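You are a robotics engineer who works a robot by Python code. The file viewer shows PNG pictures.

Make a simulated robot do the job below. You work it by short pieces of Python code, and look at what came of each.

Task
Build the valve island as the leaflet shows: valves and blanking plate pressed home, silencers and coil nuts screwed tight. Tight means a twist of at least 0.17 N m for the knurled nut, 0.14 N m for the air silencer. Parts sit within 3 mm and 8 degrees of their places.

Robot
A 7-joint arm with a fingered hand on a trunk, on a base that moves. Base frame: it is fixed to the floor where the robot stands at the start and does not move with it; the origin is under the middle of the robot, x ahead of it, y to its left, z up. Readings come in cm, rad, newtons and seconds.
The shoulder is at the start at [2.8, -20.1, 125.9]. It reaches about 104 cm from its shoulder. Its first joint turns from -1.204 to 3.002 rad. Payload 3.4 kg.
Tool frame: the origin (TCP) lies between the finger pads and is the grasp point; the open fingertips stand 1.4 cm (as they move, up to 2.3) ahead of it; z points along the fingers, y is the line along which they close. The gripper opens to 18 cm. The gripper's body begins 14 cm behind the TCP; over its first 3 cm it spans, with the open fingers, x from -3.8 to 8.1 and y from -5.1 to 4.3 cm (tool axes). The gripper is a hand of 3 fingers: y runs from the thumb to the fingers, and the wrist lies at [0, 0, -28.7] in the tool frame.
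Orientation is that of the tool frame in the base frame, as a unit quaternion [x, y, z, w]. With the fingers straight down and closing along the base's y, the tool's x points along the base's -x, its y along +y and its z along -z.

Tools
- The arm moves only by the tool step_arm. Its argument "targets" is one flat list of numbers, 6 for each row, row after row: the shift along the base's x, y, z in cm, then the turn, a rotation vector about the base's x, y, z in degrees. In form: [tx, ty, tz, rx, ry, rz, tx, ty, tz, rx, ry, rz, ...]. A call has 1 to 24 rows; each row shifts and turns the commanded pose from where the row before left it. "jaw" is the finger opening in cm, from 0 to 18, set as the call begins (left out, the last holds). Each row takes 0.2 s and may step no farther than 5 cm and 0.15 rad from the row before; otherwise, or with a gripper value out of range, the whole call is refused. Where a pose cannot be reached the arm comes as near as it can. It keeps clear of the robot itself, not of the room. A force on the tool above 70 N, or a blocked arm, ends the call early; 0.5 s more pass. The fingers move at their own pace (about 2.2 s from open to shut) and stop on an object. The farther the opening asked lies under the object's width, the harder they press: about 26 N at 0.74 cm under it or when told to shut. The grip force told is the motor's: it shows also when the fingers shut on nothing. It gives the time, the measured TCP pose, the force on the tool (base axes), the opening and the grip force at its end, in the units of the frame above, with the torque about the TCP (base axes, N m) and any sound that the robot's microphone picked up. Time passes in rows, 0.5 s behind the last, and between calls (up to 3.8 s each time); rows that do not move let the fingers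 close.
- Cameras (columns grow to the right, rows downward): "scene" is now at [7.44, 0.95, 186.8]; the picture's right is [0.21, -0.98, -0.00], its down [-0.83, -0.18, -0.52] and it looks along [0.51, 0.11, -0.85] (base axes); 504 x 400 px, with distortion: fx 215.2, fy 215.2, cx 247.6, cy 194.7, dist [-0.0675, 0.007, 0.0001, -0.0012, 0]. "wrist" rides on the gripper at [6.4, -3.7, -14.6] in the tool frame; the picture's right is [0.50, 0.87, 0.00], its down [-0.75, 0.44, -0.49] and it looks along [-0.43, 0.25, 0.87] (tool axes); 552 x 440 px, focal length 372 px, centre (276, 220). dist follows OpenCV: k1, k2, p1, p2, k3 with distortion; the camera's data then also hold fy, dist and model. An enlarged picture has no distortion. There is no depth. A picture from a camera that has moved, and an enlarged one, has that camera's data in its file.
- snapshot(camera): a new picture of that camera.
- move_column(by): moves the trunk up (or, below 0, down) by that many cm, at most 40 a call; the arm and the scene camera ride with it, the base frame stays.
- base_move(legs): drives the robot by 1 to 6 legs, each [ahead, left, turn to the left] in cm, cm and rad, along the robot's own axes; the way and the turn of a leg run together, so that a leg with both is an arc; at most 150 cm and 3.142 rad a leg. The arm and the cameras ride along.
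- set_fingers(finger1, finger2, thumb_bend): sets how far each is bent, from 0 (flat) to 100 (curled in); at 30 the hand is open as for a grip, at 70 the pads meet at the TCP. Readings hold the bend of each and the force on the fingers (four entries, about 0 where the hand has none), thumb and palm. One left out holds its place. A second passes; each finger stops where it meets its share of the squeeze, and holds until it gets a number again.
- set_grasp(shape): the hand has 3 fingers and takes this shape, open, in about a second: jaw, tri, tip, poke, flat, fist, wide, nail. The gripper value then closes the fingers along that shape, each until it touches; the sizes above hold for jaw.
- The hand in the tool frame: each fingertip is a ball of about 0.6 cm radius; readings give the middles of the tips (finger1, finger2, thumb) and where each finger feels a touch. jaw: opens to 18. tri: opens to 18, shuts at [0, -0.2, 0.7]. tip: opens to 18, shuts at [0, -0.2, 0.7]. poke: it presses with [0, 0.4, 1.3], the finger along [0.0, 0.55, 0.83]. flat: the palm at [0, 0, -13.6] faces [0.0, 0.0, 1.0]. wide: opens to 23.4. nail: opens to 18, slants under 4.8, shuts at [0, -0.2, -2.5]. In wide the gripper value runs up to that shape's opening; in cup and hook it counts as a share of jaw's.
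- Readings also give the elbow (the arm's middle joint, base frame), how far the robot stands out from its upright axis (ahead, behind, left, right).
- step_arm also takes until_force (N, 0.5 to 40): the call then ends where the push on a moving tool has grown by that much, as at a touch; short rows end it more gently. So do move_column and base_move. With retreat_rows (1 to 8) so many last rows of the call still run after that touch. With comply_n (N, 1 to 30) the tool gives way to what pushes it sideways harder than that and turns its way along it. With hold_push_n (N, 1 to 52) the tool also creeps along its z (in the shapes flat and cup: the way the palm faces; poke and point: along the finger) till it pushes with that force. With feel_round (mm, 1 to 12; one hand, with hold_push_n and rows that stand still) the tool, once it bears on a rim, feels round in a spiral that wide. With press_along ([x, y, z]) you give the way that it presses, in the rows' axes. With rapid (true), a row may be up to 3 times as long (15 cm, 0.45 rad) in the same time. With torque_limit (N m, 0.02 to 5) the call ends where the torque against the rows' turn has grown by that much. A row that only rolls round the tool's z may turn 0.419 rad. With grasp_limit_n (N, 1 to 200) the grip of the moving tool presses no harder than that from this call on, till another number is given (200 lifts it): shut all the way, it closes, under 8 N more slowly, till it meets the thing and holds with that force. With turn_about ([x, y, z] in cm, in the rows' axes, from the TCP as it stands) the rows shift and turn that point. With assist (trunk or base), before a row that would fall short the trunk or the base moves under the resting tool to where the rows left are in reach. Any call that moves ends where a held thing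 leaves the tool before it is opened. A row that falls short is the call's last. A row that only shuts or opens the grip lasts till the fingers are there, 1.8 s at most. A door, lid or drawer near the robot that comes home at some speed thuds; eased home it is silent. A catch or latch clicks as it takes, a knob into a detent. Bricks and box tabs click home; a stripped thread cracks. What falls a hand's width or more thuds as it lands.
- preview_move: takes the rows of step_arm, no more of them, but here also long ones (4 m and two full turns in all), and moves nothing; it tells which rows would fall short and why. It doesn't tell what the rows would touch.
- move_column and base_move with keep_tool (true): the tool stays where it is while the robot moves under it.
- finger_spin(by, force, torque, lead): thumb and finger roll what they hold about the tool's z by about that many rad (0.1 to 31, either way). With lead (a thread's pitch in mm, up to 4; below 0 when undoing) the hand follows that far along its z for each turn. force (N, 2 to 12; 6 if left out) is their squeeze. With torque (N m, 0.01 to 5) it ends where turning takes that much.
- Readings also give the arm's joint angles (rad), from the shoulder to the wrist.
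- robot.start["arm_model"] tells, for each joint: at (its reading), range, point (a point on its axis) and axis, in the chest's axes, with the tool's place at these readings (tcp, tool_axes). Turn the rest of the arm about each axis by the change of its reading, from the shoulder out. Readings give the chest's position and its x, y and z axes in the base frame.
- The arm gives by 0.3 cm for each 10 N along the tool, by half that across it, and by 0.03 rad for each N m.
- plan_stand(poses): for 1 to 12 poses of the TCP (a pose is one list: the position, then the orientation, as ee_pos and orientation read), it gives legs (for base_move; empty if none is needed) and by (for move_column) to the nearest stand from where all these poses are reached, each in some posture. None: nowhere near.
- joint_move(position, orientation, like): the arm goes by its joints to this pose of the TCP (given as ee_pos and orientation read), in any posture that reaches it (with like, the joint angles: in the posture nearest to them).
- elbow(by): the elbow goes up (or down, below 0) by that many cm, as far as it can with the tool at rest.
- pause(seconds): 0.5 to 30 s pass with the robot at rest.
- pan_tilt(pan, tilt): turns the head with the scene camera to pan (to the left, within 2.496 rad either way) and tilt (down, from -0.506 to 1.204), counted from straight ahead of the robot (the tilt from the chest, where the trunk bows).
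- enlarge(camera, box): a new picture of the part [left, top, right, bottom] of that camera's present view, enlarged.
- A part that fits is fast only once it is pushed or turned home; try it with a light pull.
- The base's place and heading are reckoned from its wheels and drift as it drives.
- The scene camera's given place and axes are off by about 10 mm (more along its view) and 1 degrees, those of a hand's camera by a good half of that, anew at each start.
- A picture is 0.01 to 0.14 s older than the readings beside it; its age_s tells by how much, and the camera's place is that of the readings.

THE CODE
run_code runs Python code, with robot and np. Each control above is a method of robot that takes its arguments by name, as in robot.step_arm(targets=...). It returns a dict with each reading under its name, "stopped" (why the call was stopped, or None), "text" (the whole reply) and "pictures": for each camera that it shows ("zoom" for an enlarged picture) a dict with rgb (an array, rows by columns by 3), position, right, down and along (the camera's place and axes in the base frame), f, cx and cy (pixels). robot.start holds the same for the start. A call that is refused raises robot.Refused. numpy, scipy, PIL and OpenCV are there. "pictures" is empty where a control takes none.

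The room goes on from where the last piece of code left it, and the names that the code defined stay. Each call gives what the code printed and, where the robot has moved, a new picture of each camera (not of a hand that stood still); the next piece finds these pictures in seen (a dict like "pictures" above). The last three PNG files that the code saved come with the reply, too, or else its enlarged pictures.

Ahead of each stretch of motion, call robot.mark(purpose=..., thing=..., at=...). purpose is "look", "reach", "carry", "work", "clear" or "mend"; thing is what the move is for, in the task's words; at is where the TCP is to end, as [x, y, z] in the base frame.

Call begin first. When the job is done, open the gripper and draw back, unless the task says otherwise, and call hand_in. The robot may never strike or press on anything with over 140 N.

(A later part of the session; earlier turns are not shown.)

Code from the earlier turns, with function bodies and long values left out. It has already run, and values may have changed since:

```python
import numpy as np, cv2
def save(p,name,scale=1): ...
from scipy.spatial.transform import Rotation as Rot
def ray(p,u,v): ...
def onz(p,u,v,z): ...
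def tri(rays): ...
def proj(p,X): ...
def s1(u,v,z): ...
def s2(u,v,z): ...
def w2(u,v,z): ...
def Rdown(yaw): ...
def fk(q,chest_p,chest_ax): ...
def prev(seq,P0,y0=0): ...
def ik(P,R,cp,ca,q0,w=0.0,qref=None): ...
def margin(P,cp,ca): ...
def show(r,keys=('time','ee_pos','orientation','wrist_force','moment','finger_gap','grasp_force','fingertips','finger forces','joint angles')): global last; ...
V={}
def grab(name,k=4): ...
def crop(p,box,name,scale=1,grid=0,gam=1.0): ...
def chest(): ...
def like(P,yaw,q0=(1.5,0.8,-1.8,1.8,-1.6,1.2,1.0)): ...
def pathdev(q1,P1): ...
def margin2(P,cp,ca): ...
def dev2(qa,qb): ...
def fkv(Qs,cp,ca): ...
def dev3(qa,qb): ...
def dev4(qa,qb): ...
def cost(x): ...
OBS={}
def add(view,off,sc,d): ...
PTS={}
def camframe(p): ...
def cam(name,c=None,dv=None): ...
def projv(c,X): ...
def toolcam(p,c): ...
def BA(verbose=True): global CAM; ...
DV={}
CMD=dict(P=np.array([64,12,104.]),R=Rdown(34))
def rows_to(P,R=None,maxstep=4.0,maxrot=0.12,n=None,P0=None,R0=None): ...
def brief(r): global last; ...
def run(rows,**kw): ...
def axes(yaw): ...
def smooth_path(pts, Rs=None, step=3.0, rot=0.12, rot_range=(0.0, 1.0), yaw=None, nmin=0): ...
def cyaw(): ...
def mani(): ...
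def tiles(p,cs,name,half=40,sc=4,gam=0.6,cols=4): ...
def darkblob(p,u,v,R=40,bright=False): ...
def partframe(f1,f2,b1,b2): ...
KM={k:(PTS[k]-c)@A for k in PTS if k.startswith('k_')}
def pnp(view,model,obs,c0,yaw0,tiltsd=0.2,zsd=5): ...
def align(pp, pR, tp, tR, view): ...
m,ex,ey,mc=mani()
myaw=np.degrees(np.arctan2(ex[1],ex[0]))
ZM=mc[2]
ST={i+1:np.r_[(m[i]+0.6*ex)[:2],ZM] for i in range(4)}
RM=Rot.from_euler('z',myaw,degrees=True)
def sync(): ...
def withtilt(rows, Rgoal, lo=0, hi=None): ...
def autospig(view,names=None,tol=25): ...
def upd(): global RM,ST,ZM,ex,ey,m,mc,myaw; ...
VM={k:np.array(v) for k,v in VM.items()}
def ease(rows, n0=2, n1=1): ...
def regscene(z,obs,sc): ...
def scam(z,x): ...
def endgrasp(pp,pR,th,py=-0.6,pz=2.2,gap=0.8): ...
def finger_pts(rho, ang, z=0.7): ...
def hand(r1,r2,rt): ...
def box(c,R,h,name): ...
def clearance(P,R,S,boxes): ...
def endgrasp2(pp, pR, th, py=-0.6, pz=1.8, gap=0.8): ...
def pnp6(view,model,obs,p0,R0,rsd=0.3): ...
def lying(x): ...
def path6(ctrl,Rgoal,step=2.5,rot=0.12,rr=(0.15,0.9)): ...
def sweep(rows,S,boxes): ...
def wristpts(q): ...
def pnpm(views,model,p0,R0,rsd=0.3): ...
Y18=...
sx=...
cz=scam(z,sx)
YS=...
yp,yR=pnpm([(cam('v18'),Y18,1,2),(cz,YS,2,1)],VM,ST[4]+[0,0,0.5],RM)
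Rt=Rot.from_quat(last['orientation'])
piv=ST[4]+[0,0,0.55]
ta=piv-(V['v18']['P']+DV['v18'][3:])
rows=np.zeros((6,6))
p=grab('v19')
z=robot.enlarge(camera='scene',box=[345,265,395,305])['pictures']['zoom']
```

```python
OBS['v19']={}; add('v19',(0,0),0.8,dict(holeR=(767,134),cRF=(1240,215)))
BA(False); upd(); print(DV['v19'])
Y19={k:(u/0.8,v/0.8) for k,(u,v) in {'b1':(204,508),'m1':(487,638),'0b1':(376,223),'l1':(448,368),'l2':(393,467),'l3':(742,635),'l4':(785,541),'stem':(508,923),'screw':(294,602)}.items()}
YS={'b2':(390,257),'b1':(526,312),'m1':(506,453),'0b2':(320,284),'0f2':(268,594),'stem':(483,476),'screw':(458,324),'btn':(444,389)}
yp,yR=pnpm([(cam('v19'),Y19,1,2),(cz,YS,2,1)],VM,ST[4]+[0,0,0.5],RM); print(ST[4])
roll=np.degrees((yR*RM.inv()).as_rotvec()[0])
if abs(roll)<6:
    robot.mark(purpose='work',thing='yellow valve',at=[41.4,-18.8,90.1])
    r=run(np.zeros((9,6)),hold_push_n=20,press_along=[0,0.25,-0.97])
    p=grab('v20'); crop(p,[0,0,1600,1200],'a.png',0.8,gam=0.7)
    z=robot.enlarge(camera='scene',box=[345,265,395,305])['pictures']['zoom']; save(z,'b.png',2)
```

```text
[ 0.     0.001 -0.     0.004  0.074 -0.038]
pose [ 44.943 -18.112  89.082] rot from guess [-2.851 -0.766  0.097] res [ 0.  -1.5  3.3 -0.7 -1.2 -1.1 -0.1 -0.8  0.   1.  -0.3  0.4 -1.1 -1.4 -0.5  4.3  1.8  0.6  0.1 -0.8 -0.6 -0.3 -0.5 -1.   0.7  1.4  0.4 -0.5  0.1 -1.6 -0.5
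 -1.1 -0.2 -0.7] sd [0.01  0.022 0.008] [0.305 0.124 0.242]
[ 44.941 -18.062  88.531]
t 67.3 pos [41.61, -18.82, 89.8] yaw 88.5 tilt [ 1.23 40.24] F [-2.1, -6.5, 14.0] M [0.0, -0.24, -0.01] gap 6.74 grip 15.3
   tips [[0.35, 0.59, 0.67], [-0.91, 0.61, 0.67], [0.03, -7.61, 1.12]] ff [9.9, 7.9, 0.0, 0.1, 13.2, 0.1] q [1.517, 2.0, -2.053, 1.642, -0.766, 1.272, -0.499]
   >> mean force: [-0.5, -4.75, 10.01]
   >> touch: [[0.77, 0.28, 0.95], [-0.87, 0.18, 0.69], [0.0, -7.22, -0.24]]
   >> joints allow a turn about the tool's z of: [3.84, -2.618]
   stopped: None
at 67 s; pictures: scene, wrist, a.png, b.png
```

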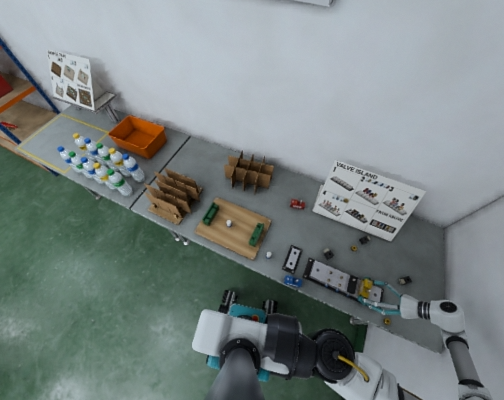

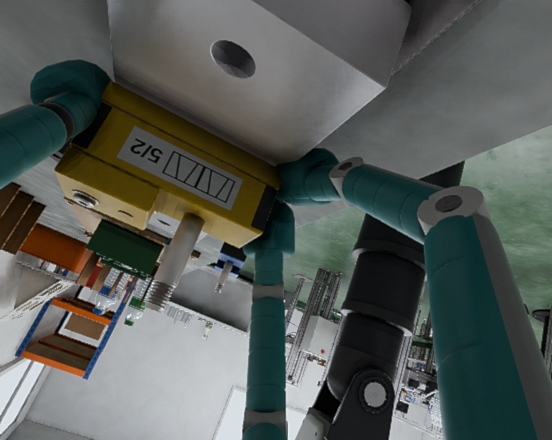

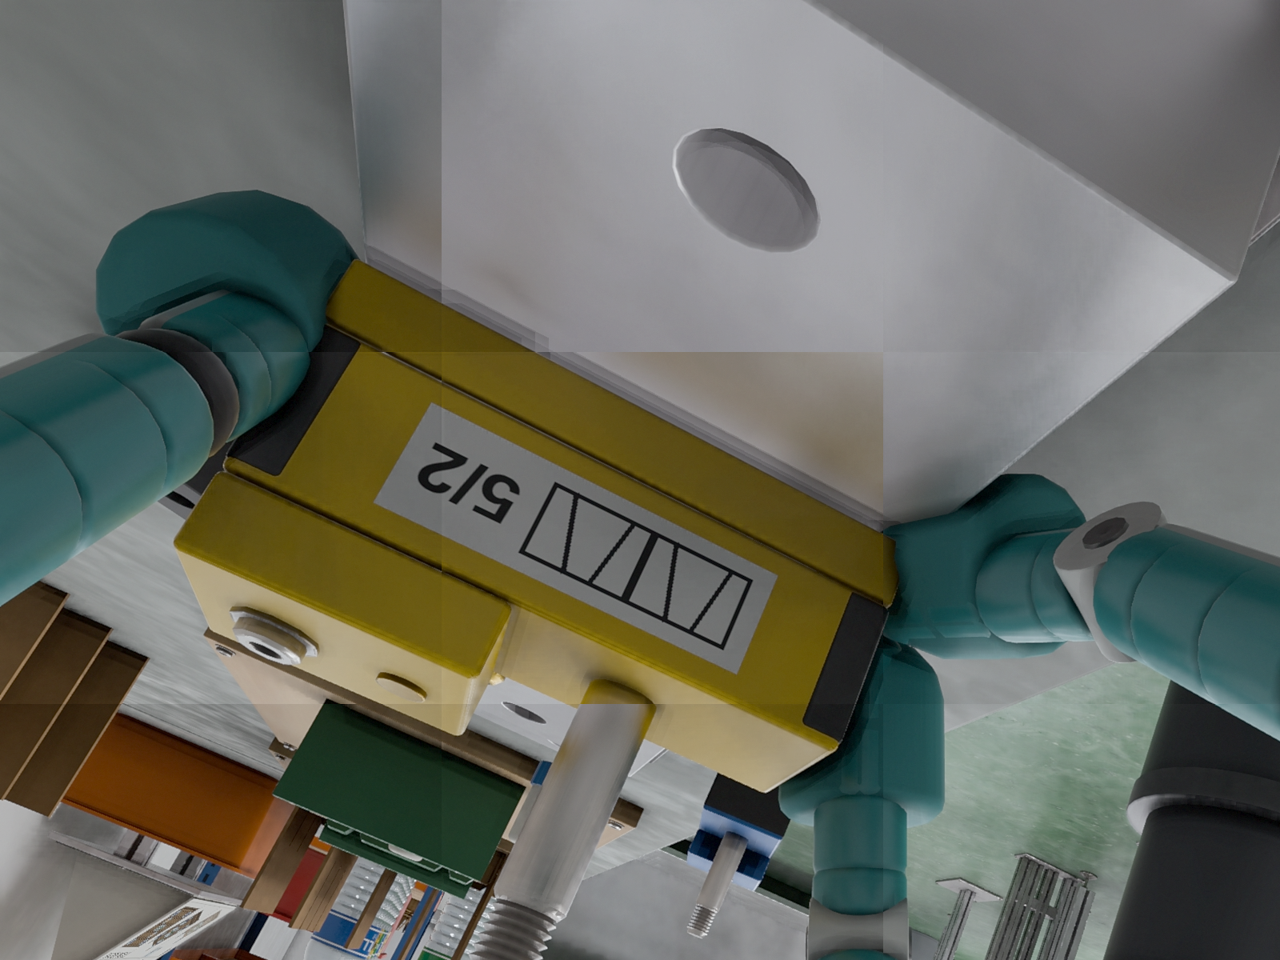

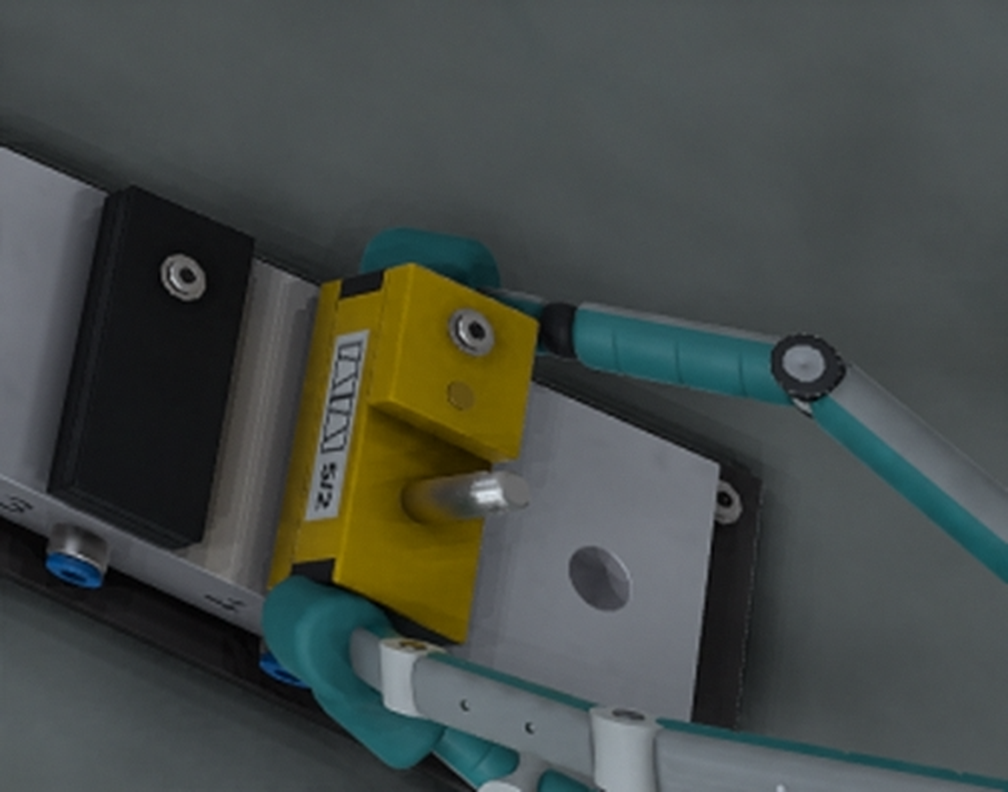

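```python
robot.mark(purpose='clear',thing='yellow valve',at=[41.4,-18.9,90.3])
r=run([[-0.08,-0.08,0.25,0,0,0],[-0.07,-0.08,0.22,0,0,0],[0]*6,[0]*6])
r=robot.set_fingers(finger1=65,finger2=65,thumb_bend=30); brief(r); print(r['bend']); sync()
p=grab('v21'); crop(p,[0,0,1600,1400],'a.png',0.8,gam=0.7)
z=robot.enlarge(camera='scene',box=[345,265,395,305])['pictures']['zoom']; save(z,'b.png',2)
```

```text
t 68.2 pos [41.32, -18.75, 89.99] yaw 88.1 tilt [ 0.99 40.25] F [-0.1, -1.5, 6.0] M [0.02, -0.05, 0.02] gap 6.73 grip 14.5
   tips [[0.48, 0.62, 0.72], [-0.81, 0.49, 0.67], [0.03, -7.61, 1.12]] ff [7.4, 7.6, 0.0, 0.0, 13.8, 0.0] q [1.51, 2.002, -2.046, 1.644, -0.768, 1.274, -0.497]
   >> mean force: [0.02, -2.39, 6.67]
   >> touch: [[0.7, 0.17, 1.02], [-0.8, 0.1, 0.74], [0.0, -7.22, -0.23]]
   >> joints allow a turn about the tool's z of: [4.887, -2.618]
t 69.6 pos [41.42, -18.61, 89.77] yaw 88.0 tilt [ 0.84 40.14] F [-0.2, 0.0, 0.4] M [0.02, 0.02, 0.0] gap 8.96 grip 0.0
   tips [[1.46, 0.97, 0.75], [-1.51, 0.93, 0.82], [-0.1, -9.44, 0.87]] ff [0.0, 0.1, 0.0, 0.1, 0.0, 0.1] q [1.51, 1.998, -2.051, 1.644, -0.768, 1.271, -0.497]
   >> mean force: [0.87, -0.97, 1.94]
[65.0, 65.0, 30.0]
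at 70 s; pictures: scene, wrist, a.png, b.png
```

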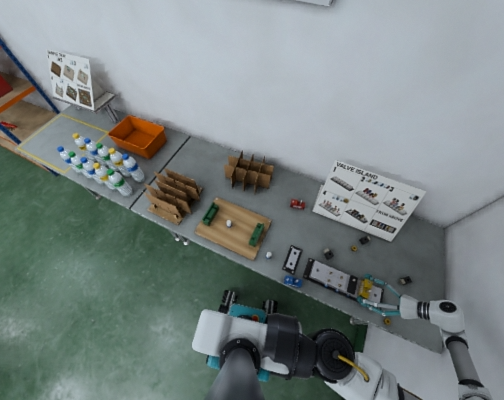

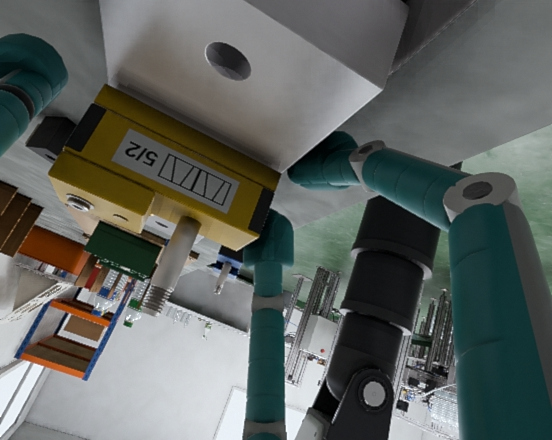

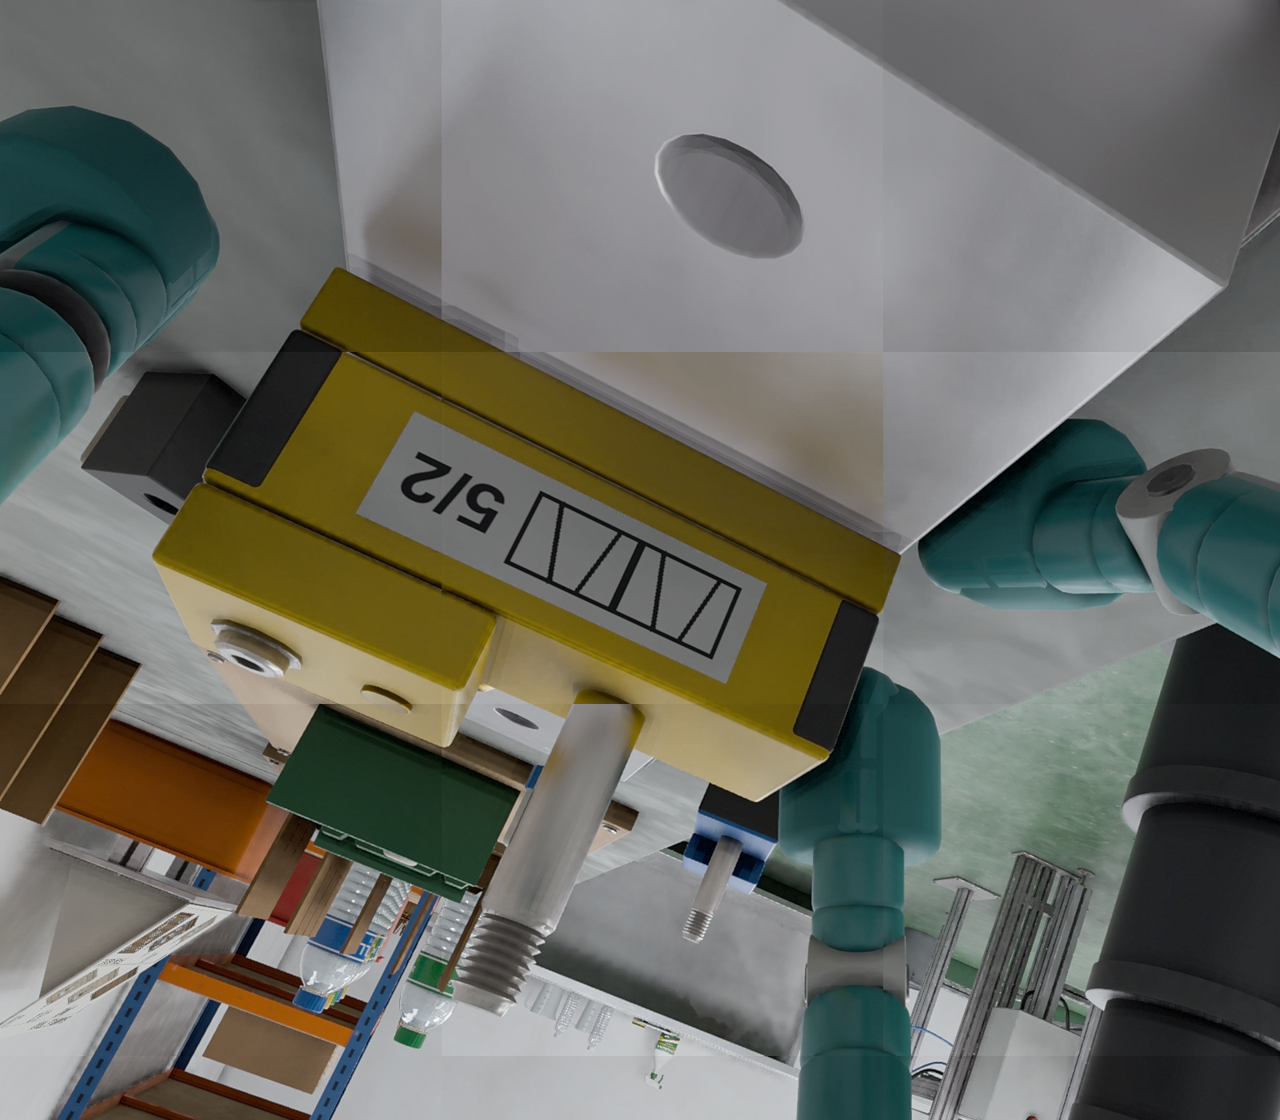

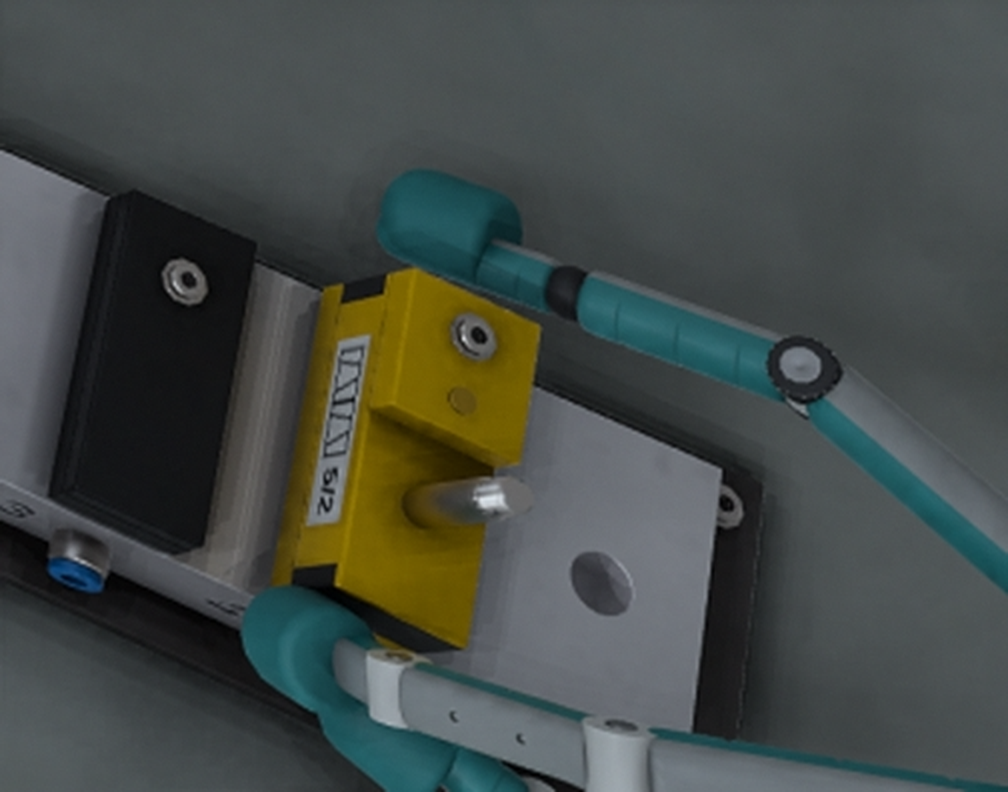

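```python
OBS['v21']={}; add('v21',(0,0),0.8,dict(holeR=(729,196),cRF=(1226,285)))
BA(False); upd(); print(DV['v21'])
Y21={k:(u/0.8,v/0.8) for k,(u,v) in {'b1':(151,557),'m1':(459,690),'0b1':(336,266),'0f1':(902,555),'f1':(829,757),'l1':(413,411),'l2':(356,513),'l3':(725,683),'l4':(768,584),'screw':(248,662)}.items()}
sx=regscene(z,{'cRB':(723,468),'holeR':(602,583),'Kk_screw':(187,282),'Kk_b1':(133,191),'Kk_b2':(256,244),'Kk_f2':(203,545)},2); cz=scam(z,sx)
YS={'b2':(413,268),'b1':(540,324),'m1':(521,466),'0b2':(323,287),'stem':(516,496),'screw':(478,337),'btn':(462,401),'f2':(335,586)}
yp,yR=pnpm([(cam('v21'),Y21,1,2),(cz,YS,2,1)],VM,ST[4]+[0,0,0.5],RM); print(ST[4])
stem_top=yp+yR.apply(VM['stem']); stem_base=yp+yR.apply([-1.2,0,2.85]); print(stem_top,stem_base)
H=np.r_[stem_top[:2],98.6]; Rv=Rdown(150+myaw)
robot.mark(purpose='reach',thing='yellow valve',at=list(H))
rows1=np.vstack([[[-0.3,0,0.4,0,0,0],[0,0,1.5,0,0,0]],rows_to(CMD['P']+[-0.3,0,7.5],Rot.from_rotvec(np.radians(-26)*ex)*CMD['R'],P0=CMD['P']+[-0.3,0,1.9],n=4)])
r=run(rows1)
rows2=path6([[42,-18.6,100],H],Rv,rr=(0,1),rot=0.14)
r=run(rows2,jaw=2.4)
p=grab('v22'); crop(p,[300,0,1900,1300],'a.png',0.8,gam=0.7)
```

```text
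[ 0.     0.001 -0.001 -0.025 -0.058 -0.058]
scene corr [ 0.114 -0.013 -0.486] [-1.494 -1.951  1.341] rms 0.2963225130661368
pose [ 44.933 -18.046  89.058] rot from guess [ 3.629 -1.047  0.029] res [-0.8 -1.8  2.4 -1.  -1.1  0.1  1.   0.5  1.2  0.6 -0.2 -0.  -0.6  1.   0.9  0.2 -1.3 -0.2 -0.5  1.1 -0.6 -0.7 -0.3  0.7 -1.  -0.5  0.5  0.9  0.3 -1.2 -0.6
 -0.8  0.1 -0.2 -0.1  0.3] sd [0.009 0.022 0.008] [0.302 0.116 0.227]
[ 44.945 -18.058  88.546]
[ 43.61  -18.441  95.803] [ 43.682 -18.192  91.882]
t 71.5 pos [40.9, -18.66, 97.23] yaw 87.8 tilt [ 0.1  18.15] F [0.0, 0.6, -0.5] M [-0.01, 0.0, -0.01] gap 9.06 grip 0.0
   tips [[1.46, 0.97, 0.75], [-1.59, 0.9, 0.72], [0.06, -9.6, 0.8]] ff [0.0, 0.0, 0.1, 0.1, 0.0, 0.1] q [1.347, 2.091, -1.529, 1.99, -1.203, 1.34, 0.052]
   >> joints allow a turn about the tool's z of: [4.014, -3.142]
t 73.6 pos [43.63, -18.48, 98.56] yaw 148.2 tilt [-0.31 -0.27] F [1.1, 0.5, 0.0] M [-0.01, -0.02, -0.01] gap 2.72 grip 8.0
   tips [[1.64, 0.84, 0.61], [-1.59, 0.9, 0.72], [-0.03, -2.32, 0.59]] ff [0.1, 0.0, 0.0, 0.0, 0.0, 0.1] q [1.374, 1.923, -1.37, 2.119, -1.518, 1.531, -0.621]
   >> joints allow a turn about the tool's z of: [3.665, -2.269]
at 74 s; pictures: scene, wrist, a.png
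```

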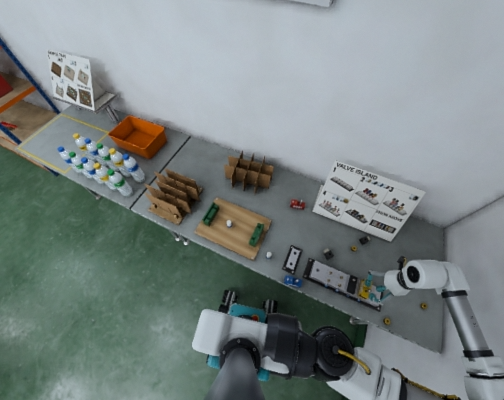

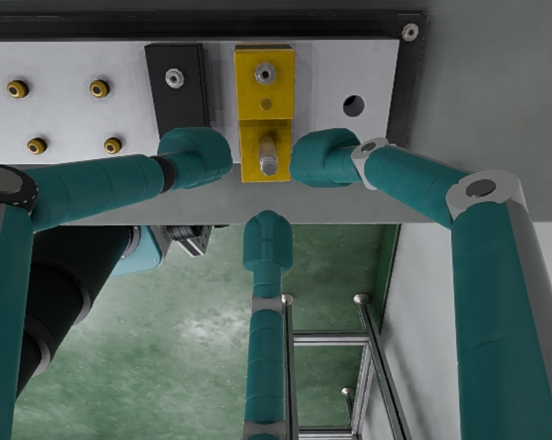

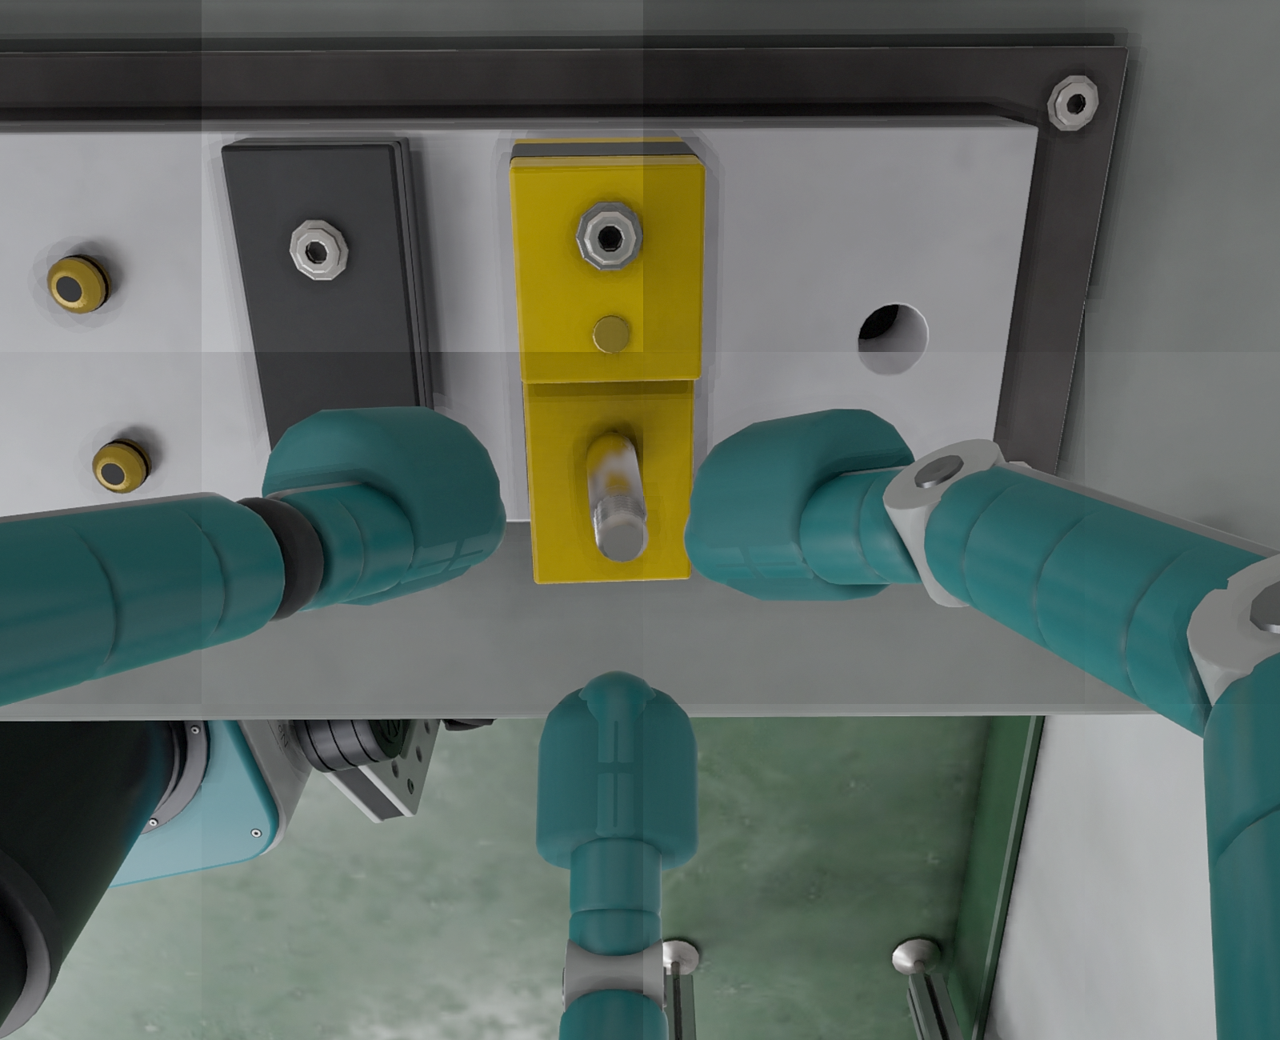

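```python
robot.mark(purpose='work',thing='yellow valve',at=[43.62,-18.15,92.7])
d=CMD['P']-np.array(last['ee_pos'])
a=np.array([43.61,-18.42,96.2])+d; b=np.array([43.62,-18.17,93.6])+d
rows=np.vstack([rows_to(a,n=2),rows_to(b,n=3,P0=a),np.tile([0,0,-0.2,0,0,0],(4,1))])
r=run(rows,jaw=1.3,until_force=5)
if r['ee_pos'][2]<93.6:
    r=run(np.zeros((9,6)),hold_push_n=25,press_along=[0,0,-1])
p=grab('v23'); crop(p,[300,0,1900,1300],'a.png',0.8,gam=0.7)
z=robot.enlarge(camera='scene',box=[345,265,395,305])['pictures']['zoom']; save(z,'b.png',2)
```

```text
t 76.7 pos [43.52, -18.04, 93.44] yaw 148.2 tilt [-0.17 -0.19] F [0.8, -0.1, 0.6] M [0.04, -0.02, 0.03] gap 1.4 grip 0.1
   tips [[1.12, 0.57, 0.71], [-1.1, 0.53, 0.69], [0.04, -1.3, 0.71]] ff [0.0, 0.0, 0.1, 0.1, 1.2, 0.0] q [1.297, 1.916, -1.435, 2.122, -1.571, 1.393, -0.611]
   >> touch: [-, -, [0.25, -1.43, 1.4]]
   >> joints allow a turn about the tool's z of: [3.491, -2.269]
   >> stopped in row 8: the force on the tool changed by as much as was asked; the commanded pose now lies on the row's line, as far along as the tool got
   stopped: stopped in row 8: the force on the tool changed by as much as was asked; the commanded pose now lies on the row's line, as far along as the tool got
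t 79.2 pos [43.53, -18.1, 92.77] yaw 148.1 tilt [0.39 0.13] F [1.6, 0.9, 23.5] M [0.09, -0.11, 0.0] gap 1.56 grip 8.5
   tips [[0.84, 0.54, 0.5], [-0.72, 0.3, 0.52], [-0.02, -0.9, 0.52]] ff [9.9, 7.5, 0.1, 0.1, 15.2, 0.1] q [1.285, 1.918, -1.45, 2.114, -1.576, 1.358, -0.618]
   >> mean force: [1.26, 1.01, 17.81]
   >> touch: [[0.73, 0.44, 0.98], [-0.39, 0.32, 0.9], [-0.1, -0.89, 1.06]]
   >> joints allow a turn about the tool's z of: [3.491, -2.269]
   >> heard: snap
   stopped: None
at 79 s; pictures: scene, wrist, a.png, b.png
```

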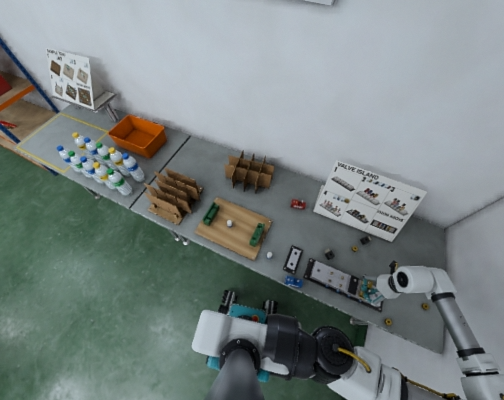

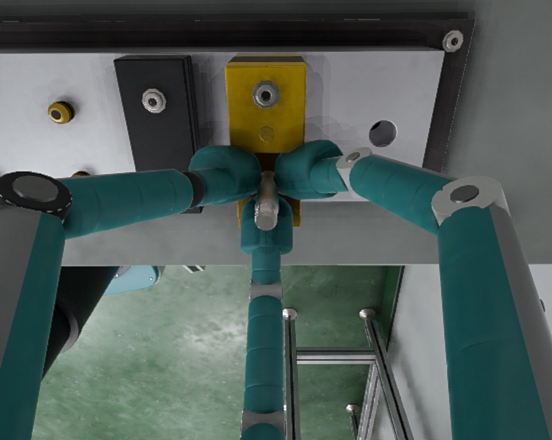

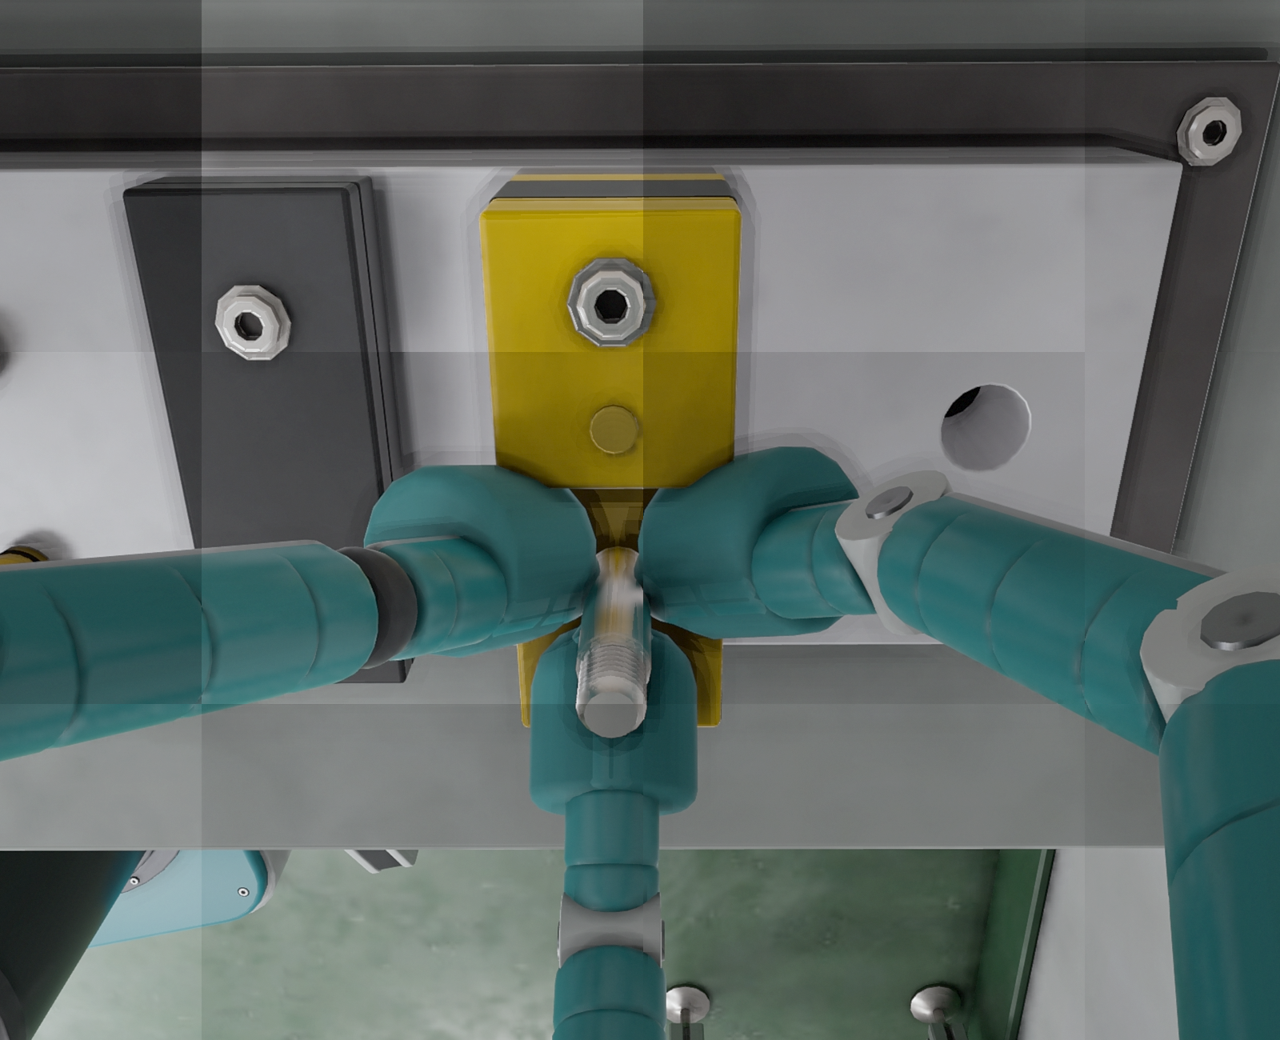

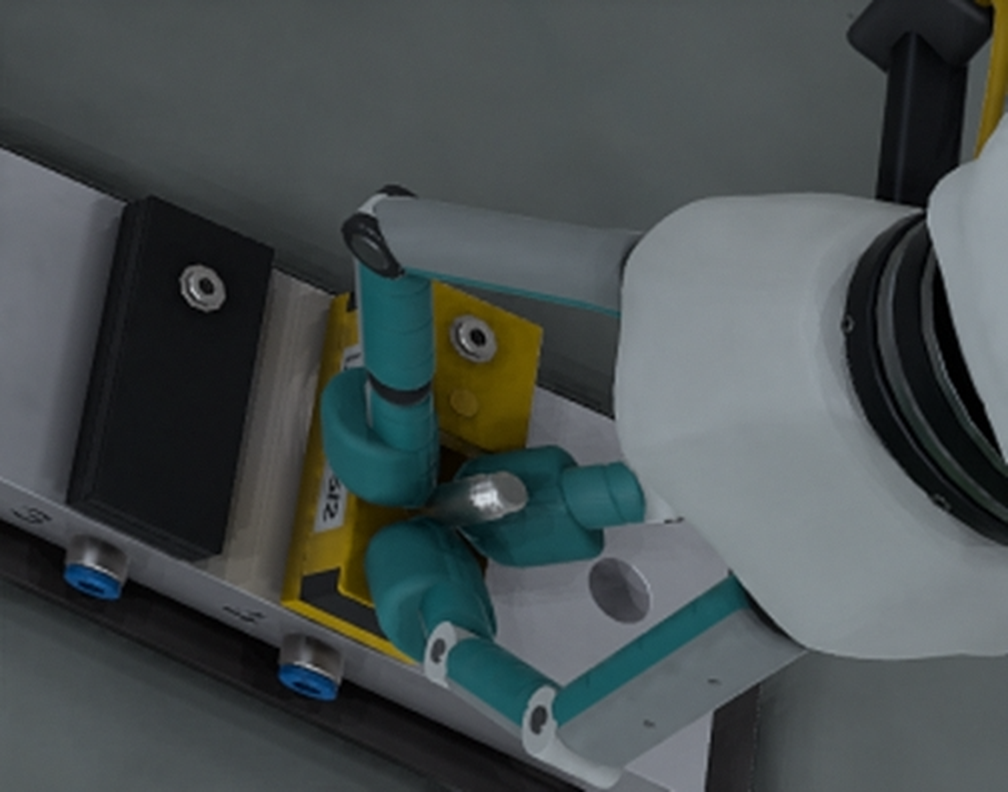

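```python
OBS['v22']=autospig('v22'); add('v22',(300,0),0.8,dict(cRB=(1038,127),holeR=(894,339),scRB=(1076,103)))
OBS['v23']={}; add('v23',(300,0),0.8,dict(cRB=(1183,164),holeR=(986,427),scRB=(1214,132)))
BA(); upd(); ZT=np.mean([PTS[k][2] for k in ('r_0f2','r_0b2','y_0f1','y_0f2')]); print(ZT,ZM)
Y23={k:(300+u/0.8,v/0.8) for k,(u,v) in {'b2':(481,211),'b1':(742,209),'screw':(610,306),'btn':(615,429),'stem':(610,709),'f2':(522,727),'f1':(721,726)}.items()}
pnp6('v23',VM,Y23,ST[4],RM); print(ST[4])
d=PTS['b_screw']-PTS['b_stem']; bdir=np.degrees(np.arctan2(d[1],d[0])); bR=Rot.from_euler('z',bdir,degrees=True); bp=PTS['b_stem']-bR.apply(VM['stem']); print(bp,bdir,np.linalg.norm(d[:2]))
def endgraspV(pp,pR,pz=1.95,gap=0.25):
    Rg=pR*Rdown(90); return pp+pR.apply([-3.7-gap,0,pz+0.75]),Rg
Pg,Rg=endgraspV(bp,bR); H=Pg+[0,0,5.0]; print(Pg)
robot.mark(purpose='clear',thing='yellow valve',at=[43.5,-18.1,98.5])
r=run([[0,0,0.7,0,0,0],[0,0,0.8,0,0,0],[0,0,2,0,0,0],[0,0,2.8,0,0,0]],jaw=2.2,grasp_limit_n=200); sync()
robot.mark(purpose='reach',thing='blue valve',at=list(H))
r=robot.set_fingers(finger1=68,finger2=68,thumb_bend=30); brief(r)
rows=path6([[42,-10,101],[H[0]+1,H[1]-1,101],H],Rg,step=3.5,rr=(0,0.9))
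print(robot.preview_move(targets=[float(x) for x in rows.ravel()])['text'])
r=run(rows)
p=grab('v24'); crop(p,[0,0,2208,1500],'a.png',0.7,gam=0.7)
```

```text
v22 {'s1f': array([3., 5.]), 's1b': array([3.5, 4.7]), 's2f': array([4.2, 5.7]), 's2b': array([4.9, 5.4])}
CAM deg [-0.247 -0.132 -0.023] cm [0.391 0.269 0.543] sd [0.055 0.061 0.059] [0.024 0.025 0.034]
v1 rms 0.78 dv [-0.2  1.2 -0. ] [-0.06 -0.03 -0.02] []
v2 rms 0.81 dv [-1.   0.1 -0.7] [ 0.01 -0.04 -0.05] []
v0 rms 0.68 dv [ 1.2 -0.6 -3.1] [-0.28 -0.47  0.02] []
v3 rms 0.83 dv [ 1.  -1.1  0.4] [0.06 0.04 0.06] []
v5 rms 0.68 dv [-0.7 -0.2 -0.9] [0.1  0.04 0.06] []
v6 rms 0.74 dv [-0.5 -0.5  0.4] [ 0.05 -0.01 -0.  ] []
v7 rms 0.26 dv [-0.5  0.2 -0.4] [-0.04 -0.06  0.  ] []
v8 rms 0.18 dv [-0.2 -0.3  0.2] [ 0.04 -0.03 -0.02] []
v9 rms 0.78 dv [-0.5  1.1 -0.3] [-0.08  0.02 -0.  ] []
v11 rms 0.56 dv [-0.3 -1.4  0.1] [ 0.1  -0.05  0.08] []
v12 rms 1.1 dv [0.7 0.5 1.4] [-0.04  0.08 -0.05] []
v13 rms 0.64 dv [-0.  -0.2  0.3] [-0.02 -0.03 -0.01] []
v16 rms 0.6 dv [-0.  -0.1  0.5] [-0.02  0.1   0.11] []
v17 rms 0.63 dv [ 0.  -0.1 -0.2] [-0.08  0.03  0.03] []
v18 rms 1.65 dv [ 0.5 -0.7 -0.6] [-0.07 -0.11 -0.03] []
v19 rms 1.42 dv [0.2 0.5 0.1] [ 0.    0.08 -0.03] []
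v21 rms 0.87 dv [ 0.1  0.8 -1. ] [-0.03 -0.06 -0.06] []
v22 rms 0.64 dv [ 0.5 -0.7  1.1] [ 0.06  0.07 -0.08] []
v23 rms 0.56 dv [-0.1  0.   0.2] [ 0.01 -0.03 -0.  ] []
85.05549008992787 88.54786224683896
pose [ 44.885 -18.052  88.641] rot from guess [-0.168  0.579 -0.012] res [ 0.7 -0.7 -2.1  0.5  1.8 -1.6 -1.2  0.7  0.3  1.   1.7 -0.5 -1.3  0.7] sd [0.02  0.019 0.029] [0.241 0.218 0.108]
[ 44.94  -18.068  88.548]
[36.88  11.313 85.067] 99.99889033164864 3.902045644418311
[37.565  7.423 87.767]
t 80.6 pos [43.56, -18.27, 97.83] yaw 148.1 tilt [-0.03 -0.11] F [0.1, 0.1, 0.6] M [-0.02, 0.0, 0.0] gap 2.09 grip 0.1
   tips [[1.42, 0.83, 0.73], [-1.35, 0.77, 0.72], [0.02, -1.74, 0.68]] ff [0.0, 0.0, 0.0, 0.0, 0.1, 0.0] q [1.302, 1.936, -1.314, 2.126, -1.501, 1.497, -0.621]
   >> joints allow a turn about the tool's z of: [3.665, -2.269]
t 82.1 pos [43.57, -18.27, 97.83] yaw 148.1 tilt [-0.03 -0.11] F [-0.5, 0.3, -0.4] M [-0.01, 0.01, 0.02] gap 7.91 grip 0.1
   tips [[0.92, 0.51, 0.66], [-0.91, 0.49, 0.7], [0.02, -8.82, 0.94]] ff [0.0, 0.1, 0.1, 0.0, 0.1, 0.0] q [1.302, 1.934, -1.314, 2.124, -1.501, 1.497, -0.621]
   >> mean force: [-0.23, 0.06, -0.03]
every row is in reach
fingertips at the last pose, as now bent (base frame): [[38.4, 7.2, 92.3], [36.7, 6.9, 92.3], [35.9, 16.2, 92.1]]
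t 84.5 pos [37.47, 7.59, 93.03] yaw -169.9 tilt [ 0.02 -0.23] F [0.9, -0.5, 0.5] M [-0.04, -0.01, 0.0] gap 8.69 grip 0.0
   tips [[0.92, 0.51, 0.66], [-0.91, 0.49, 0.7], [-0.03, -9.62, 0.72]] ff [0.0, 0.0, 0.0, 0.1, 0.0, 0.0] q [1.335, 1.23, -1.377, 2.513, -1.676, 1.614, -0.284]
   >> joints allow a turn about the tool's z of: [3.316, -2.618]
at 85 s; pictures: scene, wrist, a.png
```

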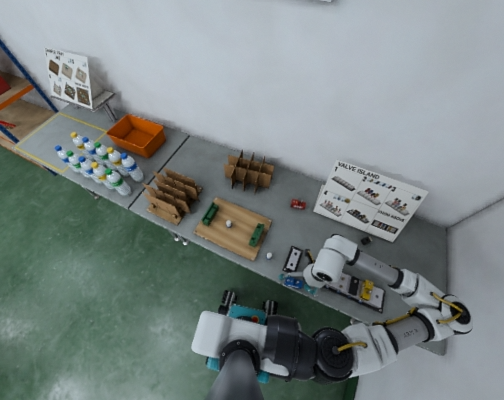

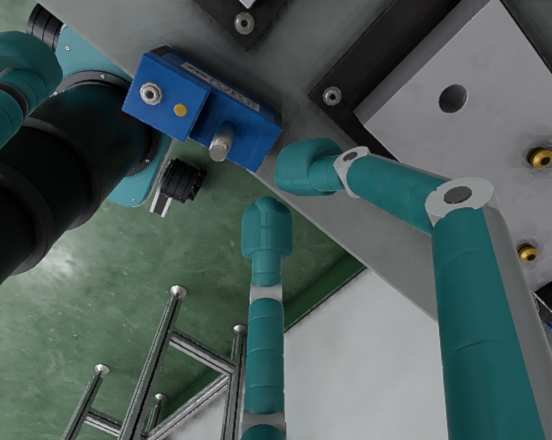

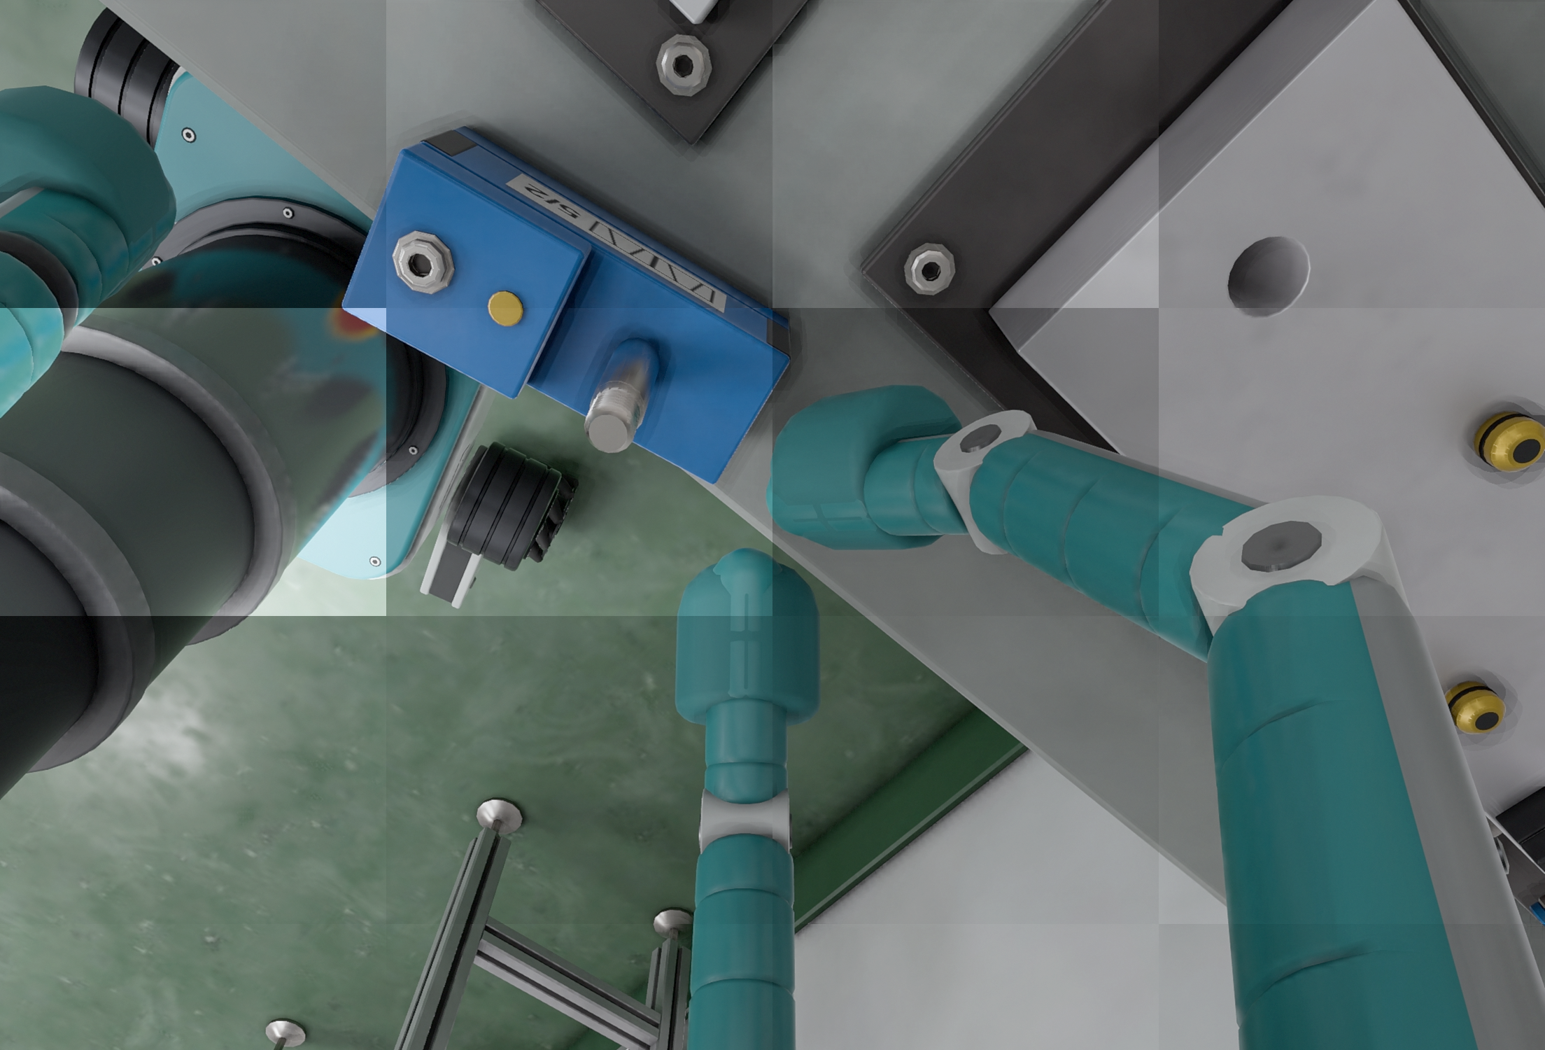

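```python
OBS['v24']=autospig('v24'); add('v24',(0,0),0.7,dict(cLF=(1020,351),holeL=(1269,276),scLF=(931,271),b_stem=(608,431),b_screw=(419,265),b_btn=(505,308)))
BA(False); upd(); print(DV['v24'])
B24={k:(u/0.7,v/0.7) for k,(u,v) in {'b1':(402,151),'b2':(341,305),'m1':(581,252),'m2':(515,399),'f1':(790,358),'f2':(716,484),'screw':(419,265),'btn':(505,308),'stem':(608,431)}.items()}
bp,bR=pnp('v24',VM,B24,[36.9,11.3,ZT],100,tiltsd=0.002,zsd=0.05)
bR=Rot.from_euler('z',bR.as_euler('zyx')[0])
def goal(Pg,view):
    return CMD['P']+(Pg-(V[view]['P']+DV.get(view,np.zeros(6))[3:]))
Pg,Rg=endgraspV(bp,bR); print(Pg,CMD['P'],goal(Pg,'v24'))
Pc=(goal(Pg,'v24')+Pg)/2
robot.mark(purpose='reach',thing='blue valve',at=list(Pg))
mid=Pc+[0,0,2.6]
r=run(np.vstack([rows_to(mid,Rg,n=2),rows_to(Pc,n=3,P0=mid,R0=Rg)]),until_force=5)
```

```text
v24 {'s2f': array([4. , 1.6])}
[ 0.     0.     0.    -0.016  0.047 -0.019]
pose [36.842 11.304 84.997] tilt about x,y [-0.032 -0.025] yaw 99.83 res [-2.  -4.4  0.3  3.6  4.   1.3 -1.1  0.9  0.4 -1.4 -2.3 -0.   0.7  0.1  0.6  0.8 -0.6 -0.3] sd [0.014 0.009 0.031] [0.104 0.107 0.129]
[37.516  7.412 87.697] [37.565  7.423 92.767] [37.627  7.199 87.453]
t 87.1 pos [37.49, 7.53, 87.85] yaw -169.9 tilt [ 0.01 -0.11] F [0.0, 0.3, 0.5] M [-0.01, 0.0, 0.02] gap 8.69 grip 0.0
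   tips [[0.92, 0.51, 0.66], [-0.91, 0.49, 0.7], [-0.03, -9.62, 0.72]] ff [0.0, 0.0, 0.0, 0.1, 0.0, 0.0] q [1.22, 1.23, -1.443, 2.484, -1.84, 1.532, -0.305]
   >> joints allow a turn about the tool's z of: [3.316, -2.618]
at 87 s; pictures: scene, wrist
```

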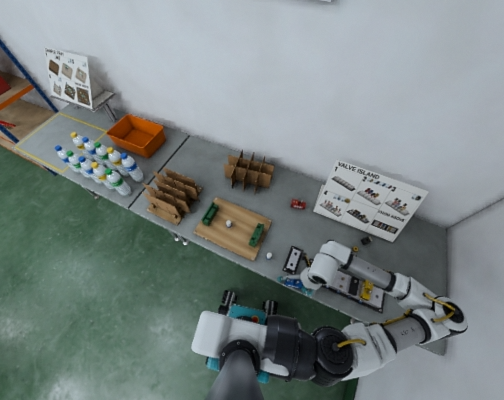

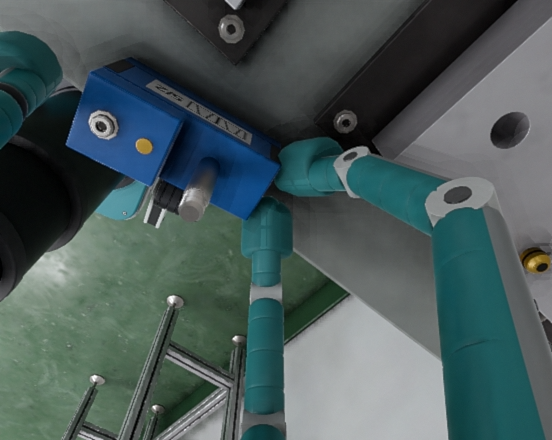

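```python
r=robot.set_fingers(thumb_bend=52); brief(r); print(r['bend'])
p=grab('v25'); crop(p,[0,0,1600,1200],'a.png',0.8,gam=0.7)
```

```text
t 88.5 pos [37.54, 7.44, 87.87] yaw -169.9 tilt [ 0.02 -0.23] F [0.9, -2.1, 0.5] M [-0.1, -0.01, -0.02] gap 6.69 grip 18.0
   tips [[0.94, 0.91, 0.83], [-0.91, 0.97, 0.84], [-0.02, -7.34, 1.13]] ff [9.7, 9.2, 0.0, 0.0, 17.6, 0.0] q [1.22, 1.232, -1.443, 2.484, -1.84, 1.534, -0.305]
   >> mean force: [0.0, 0.44, 0.84]
   >> touch: [[1.0, 0.55, 0.81], [-0.9, 0.47, 0.78], [-0.01, -6.84, 0.37]]
[67.0, 67.0, 36.0]
at 89 s; pictures: scene, wrist, a.png
```

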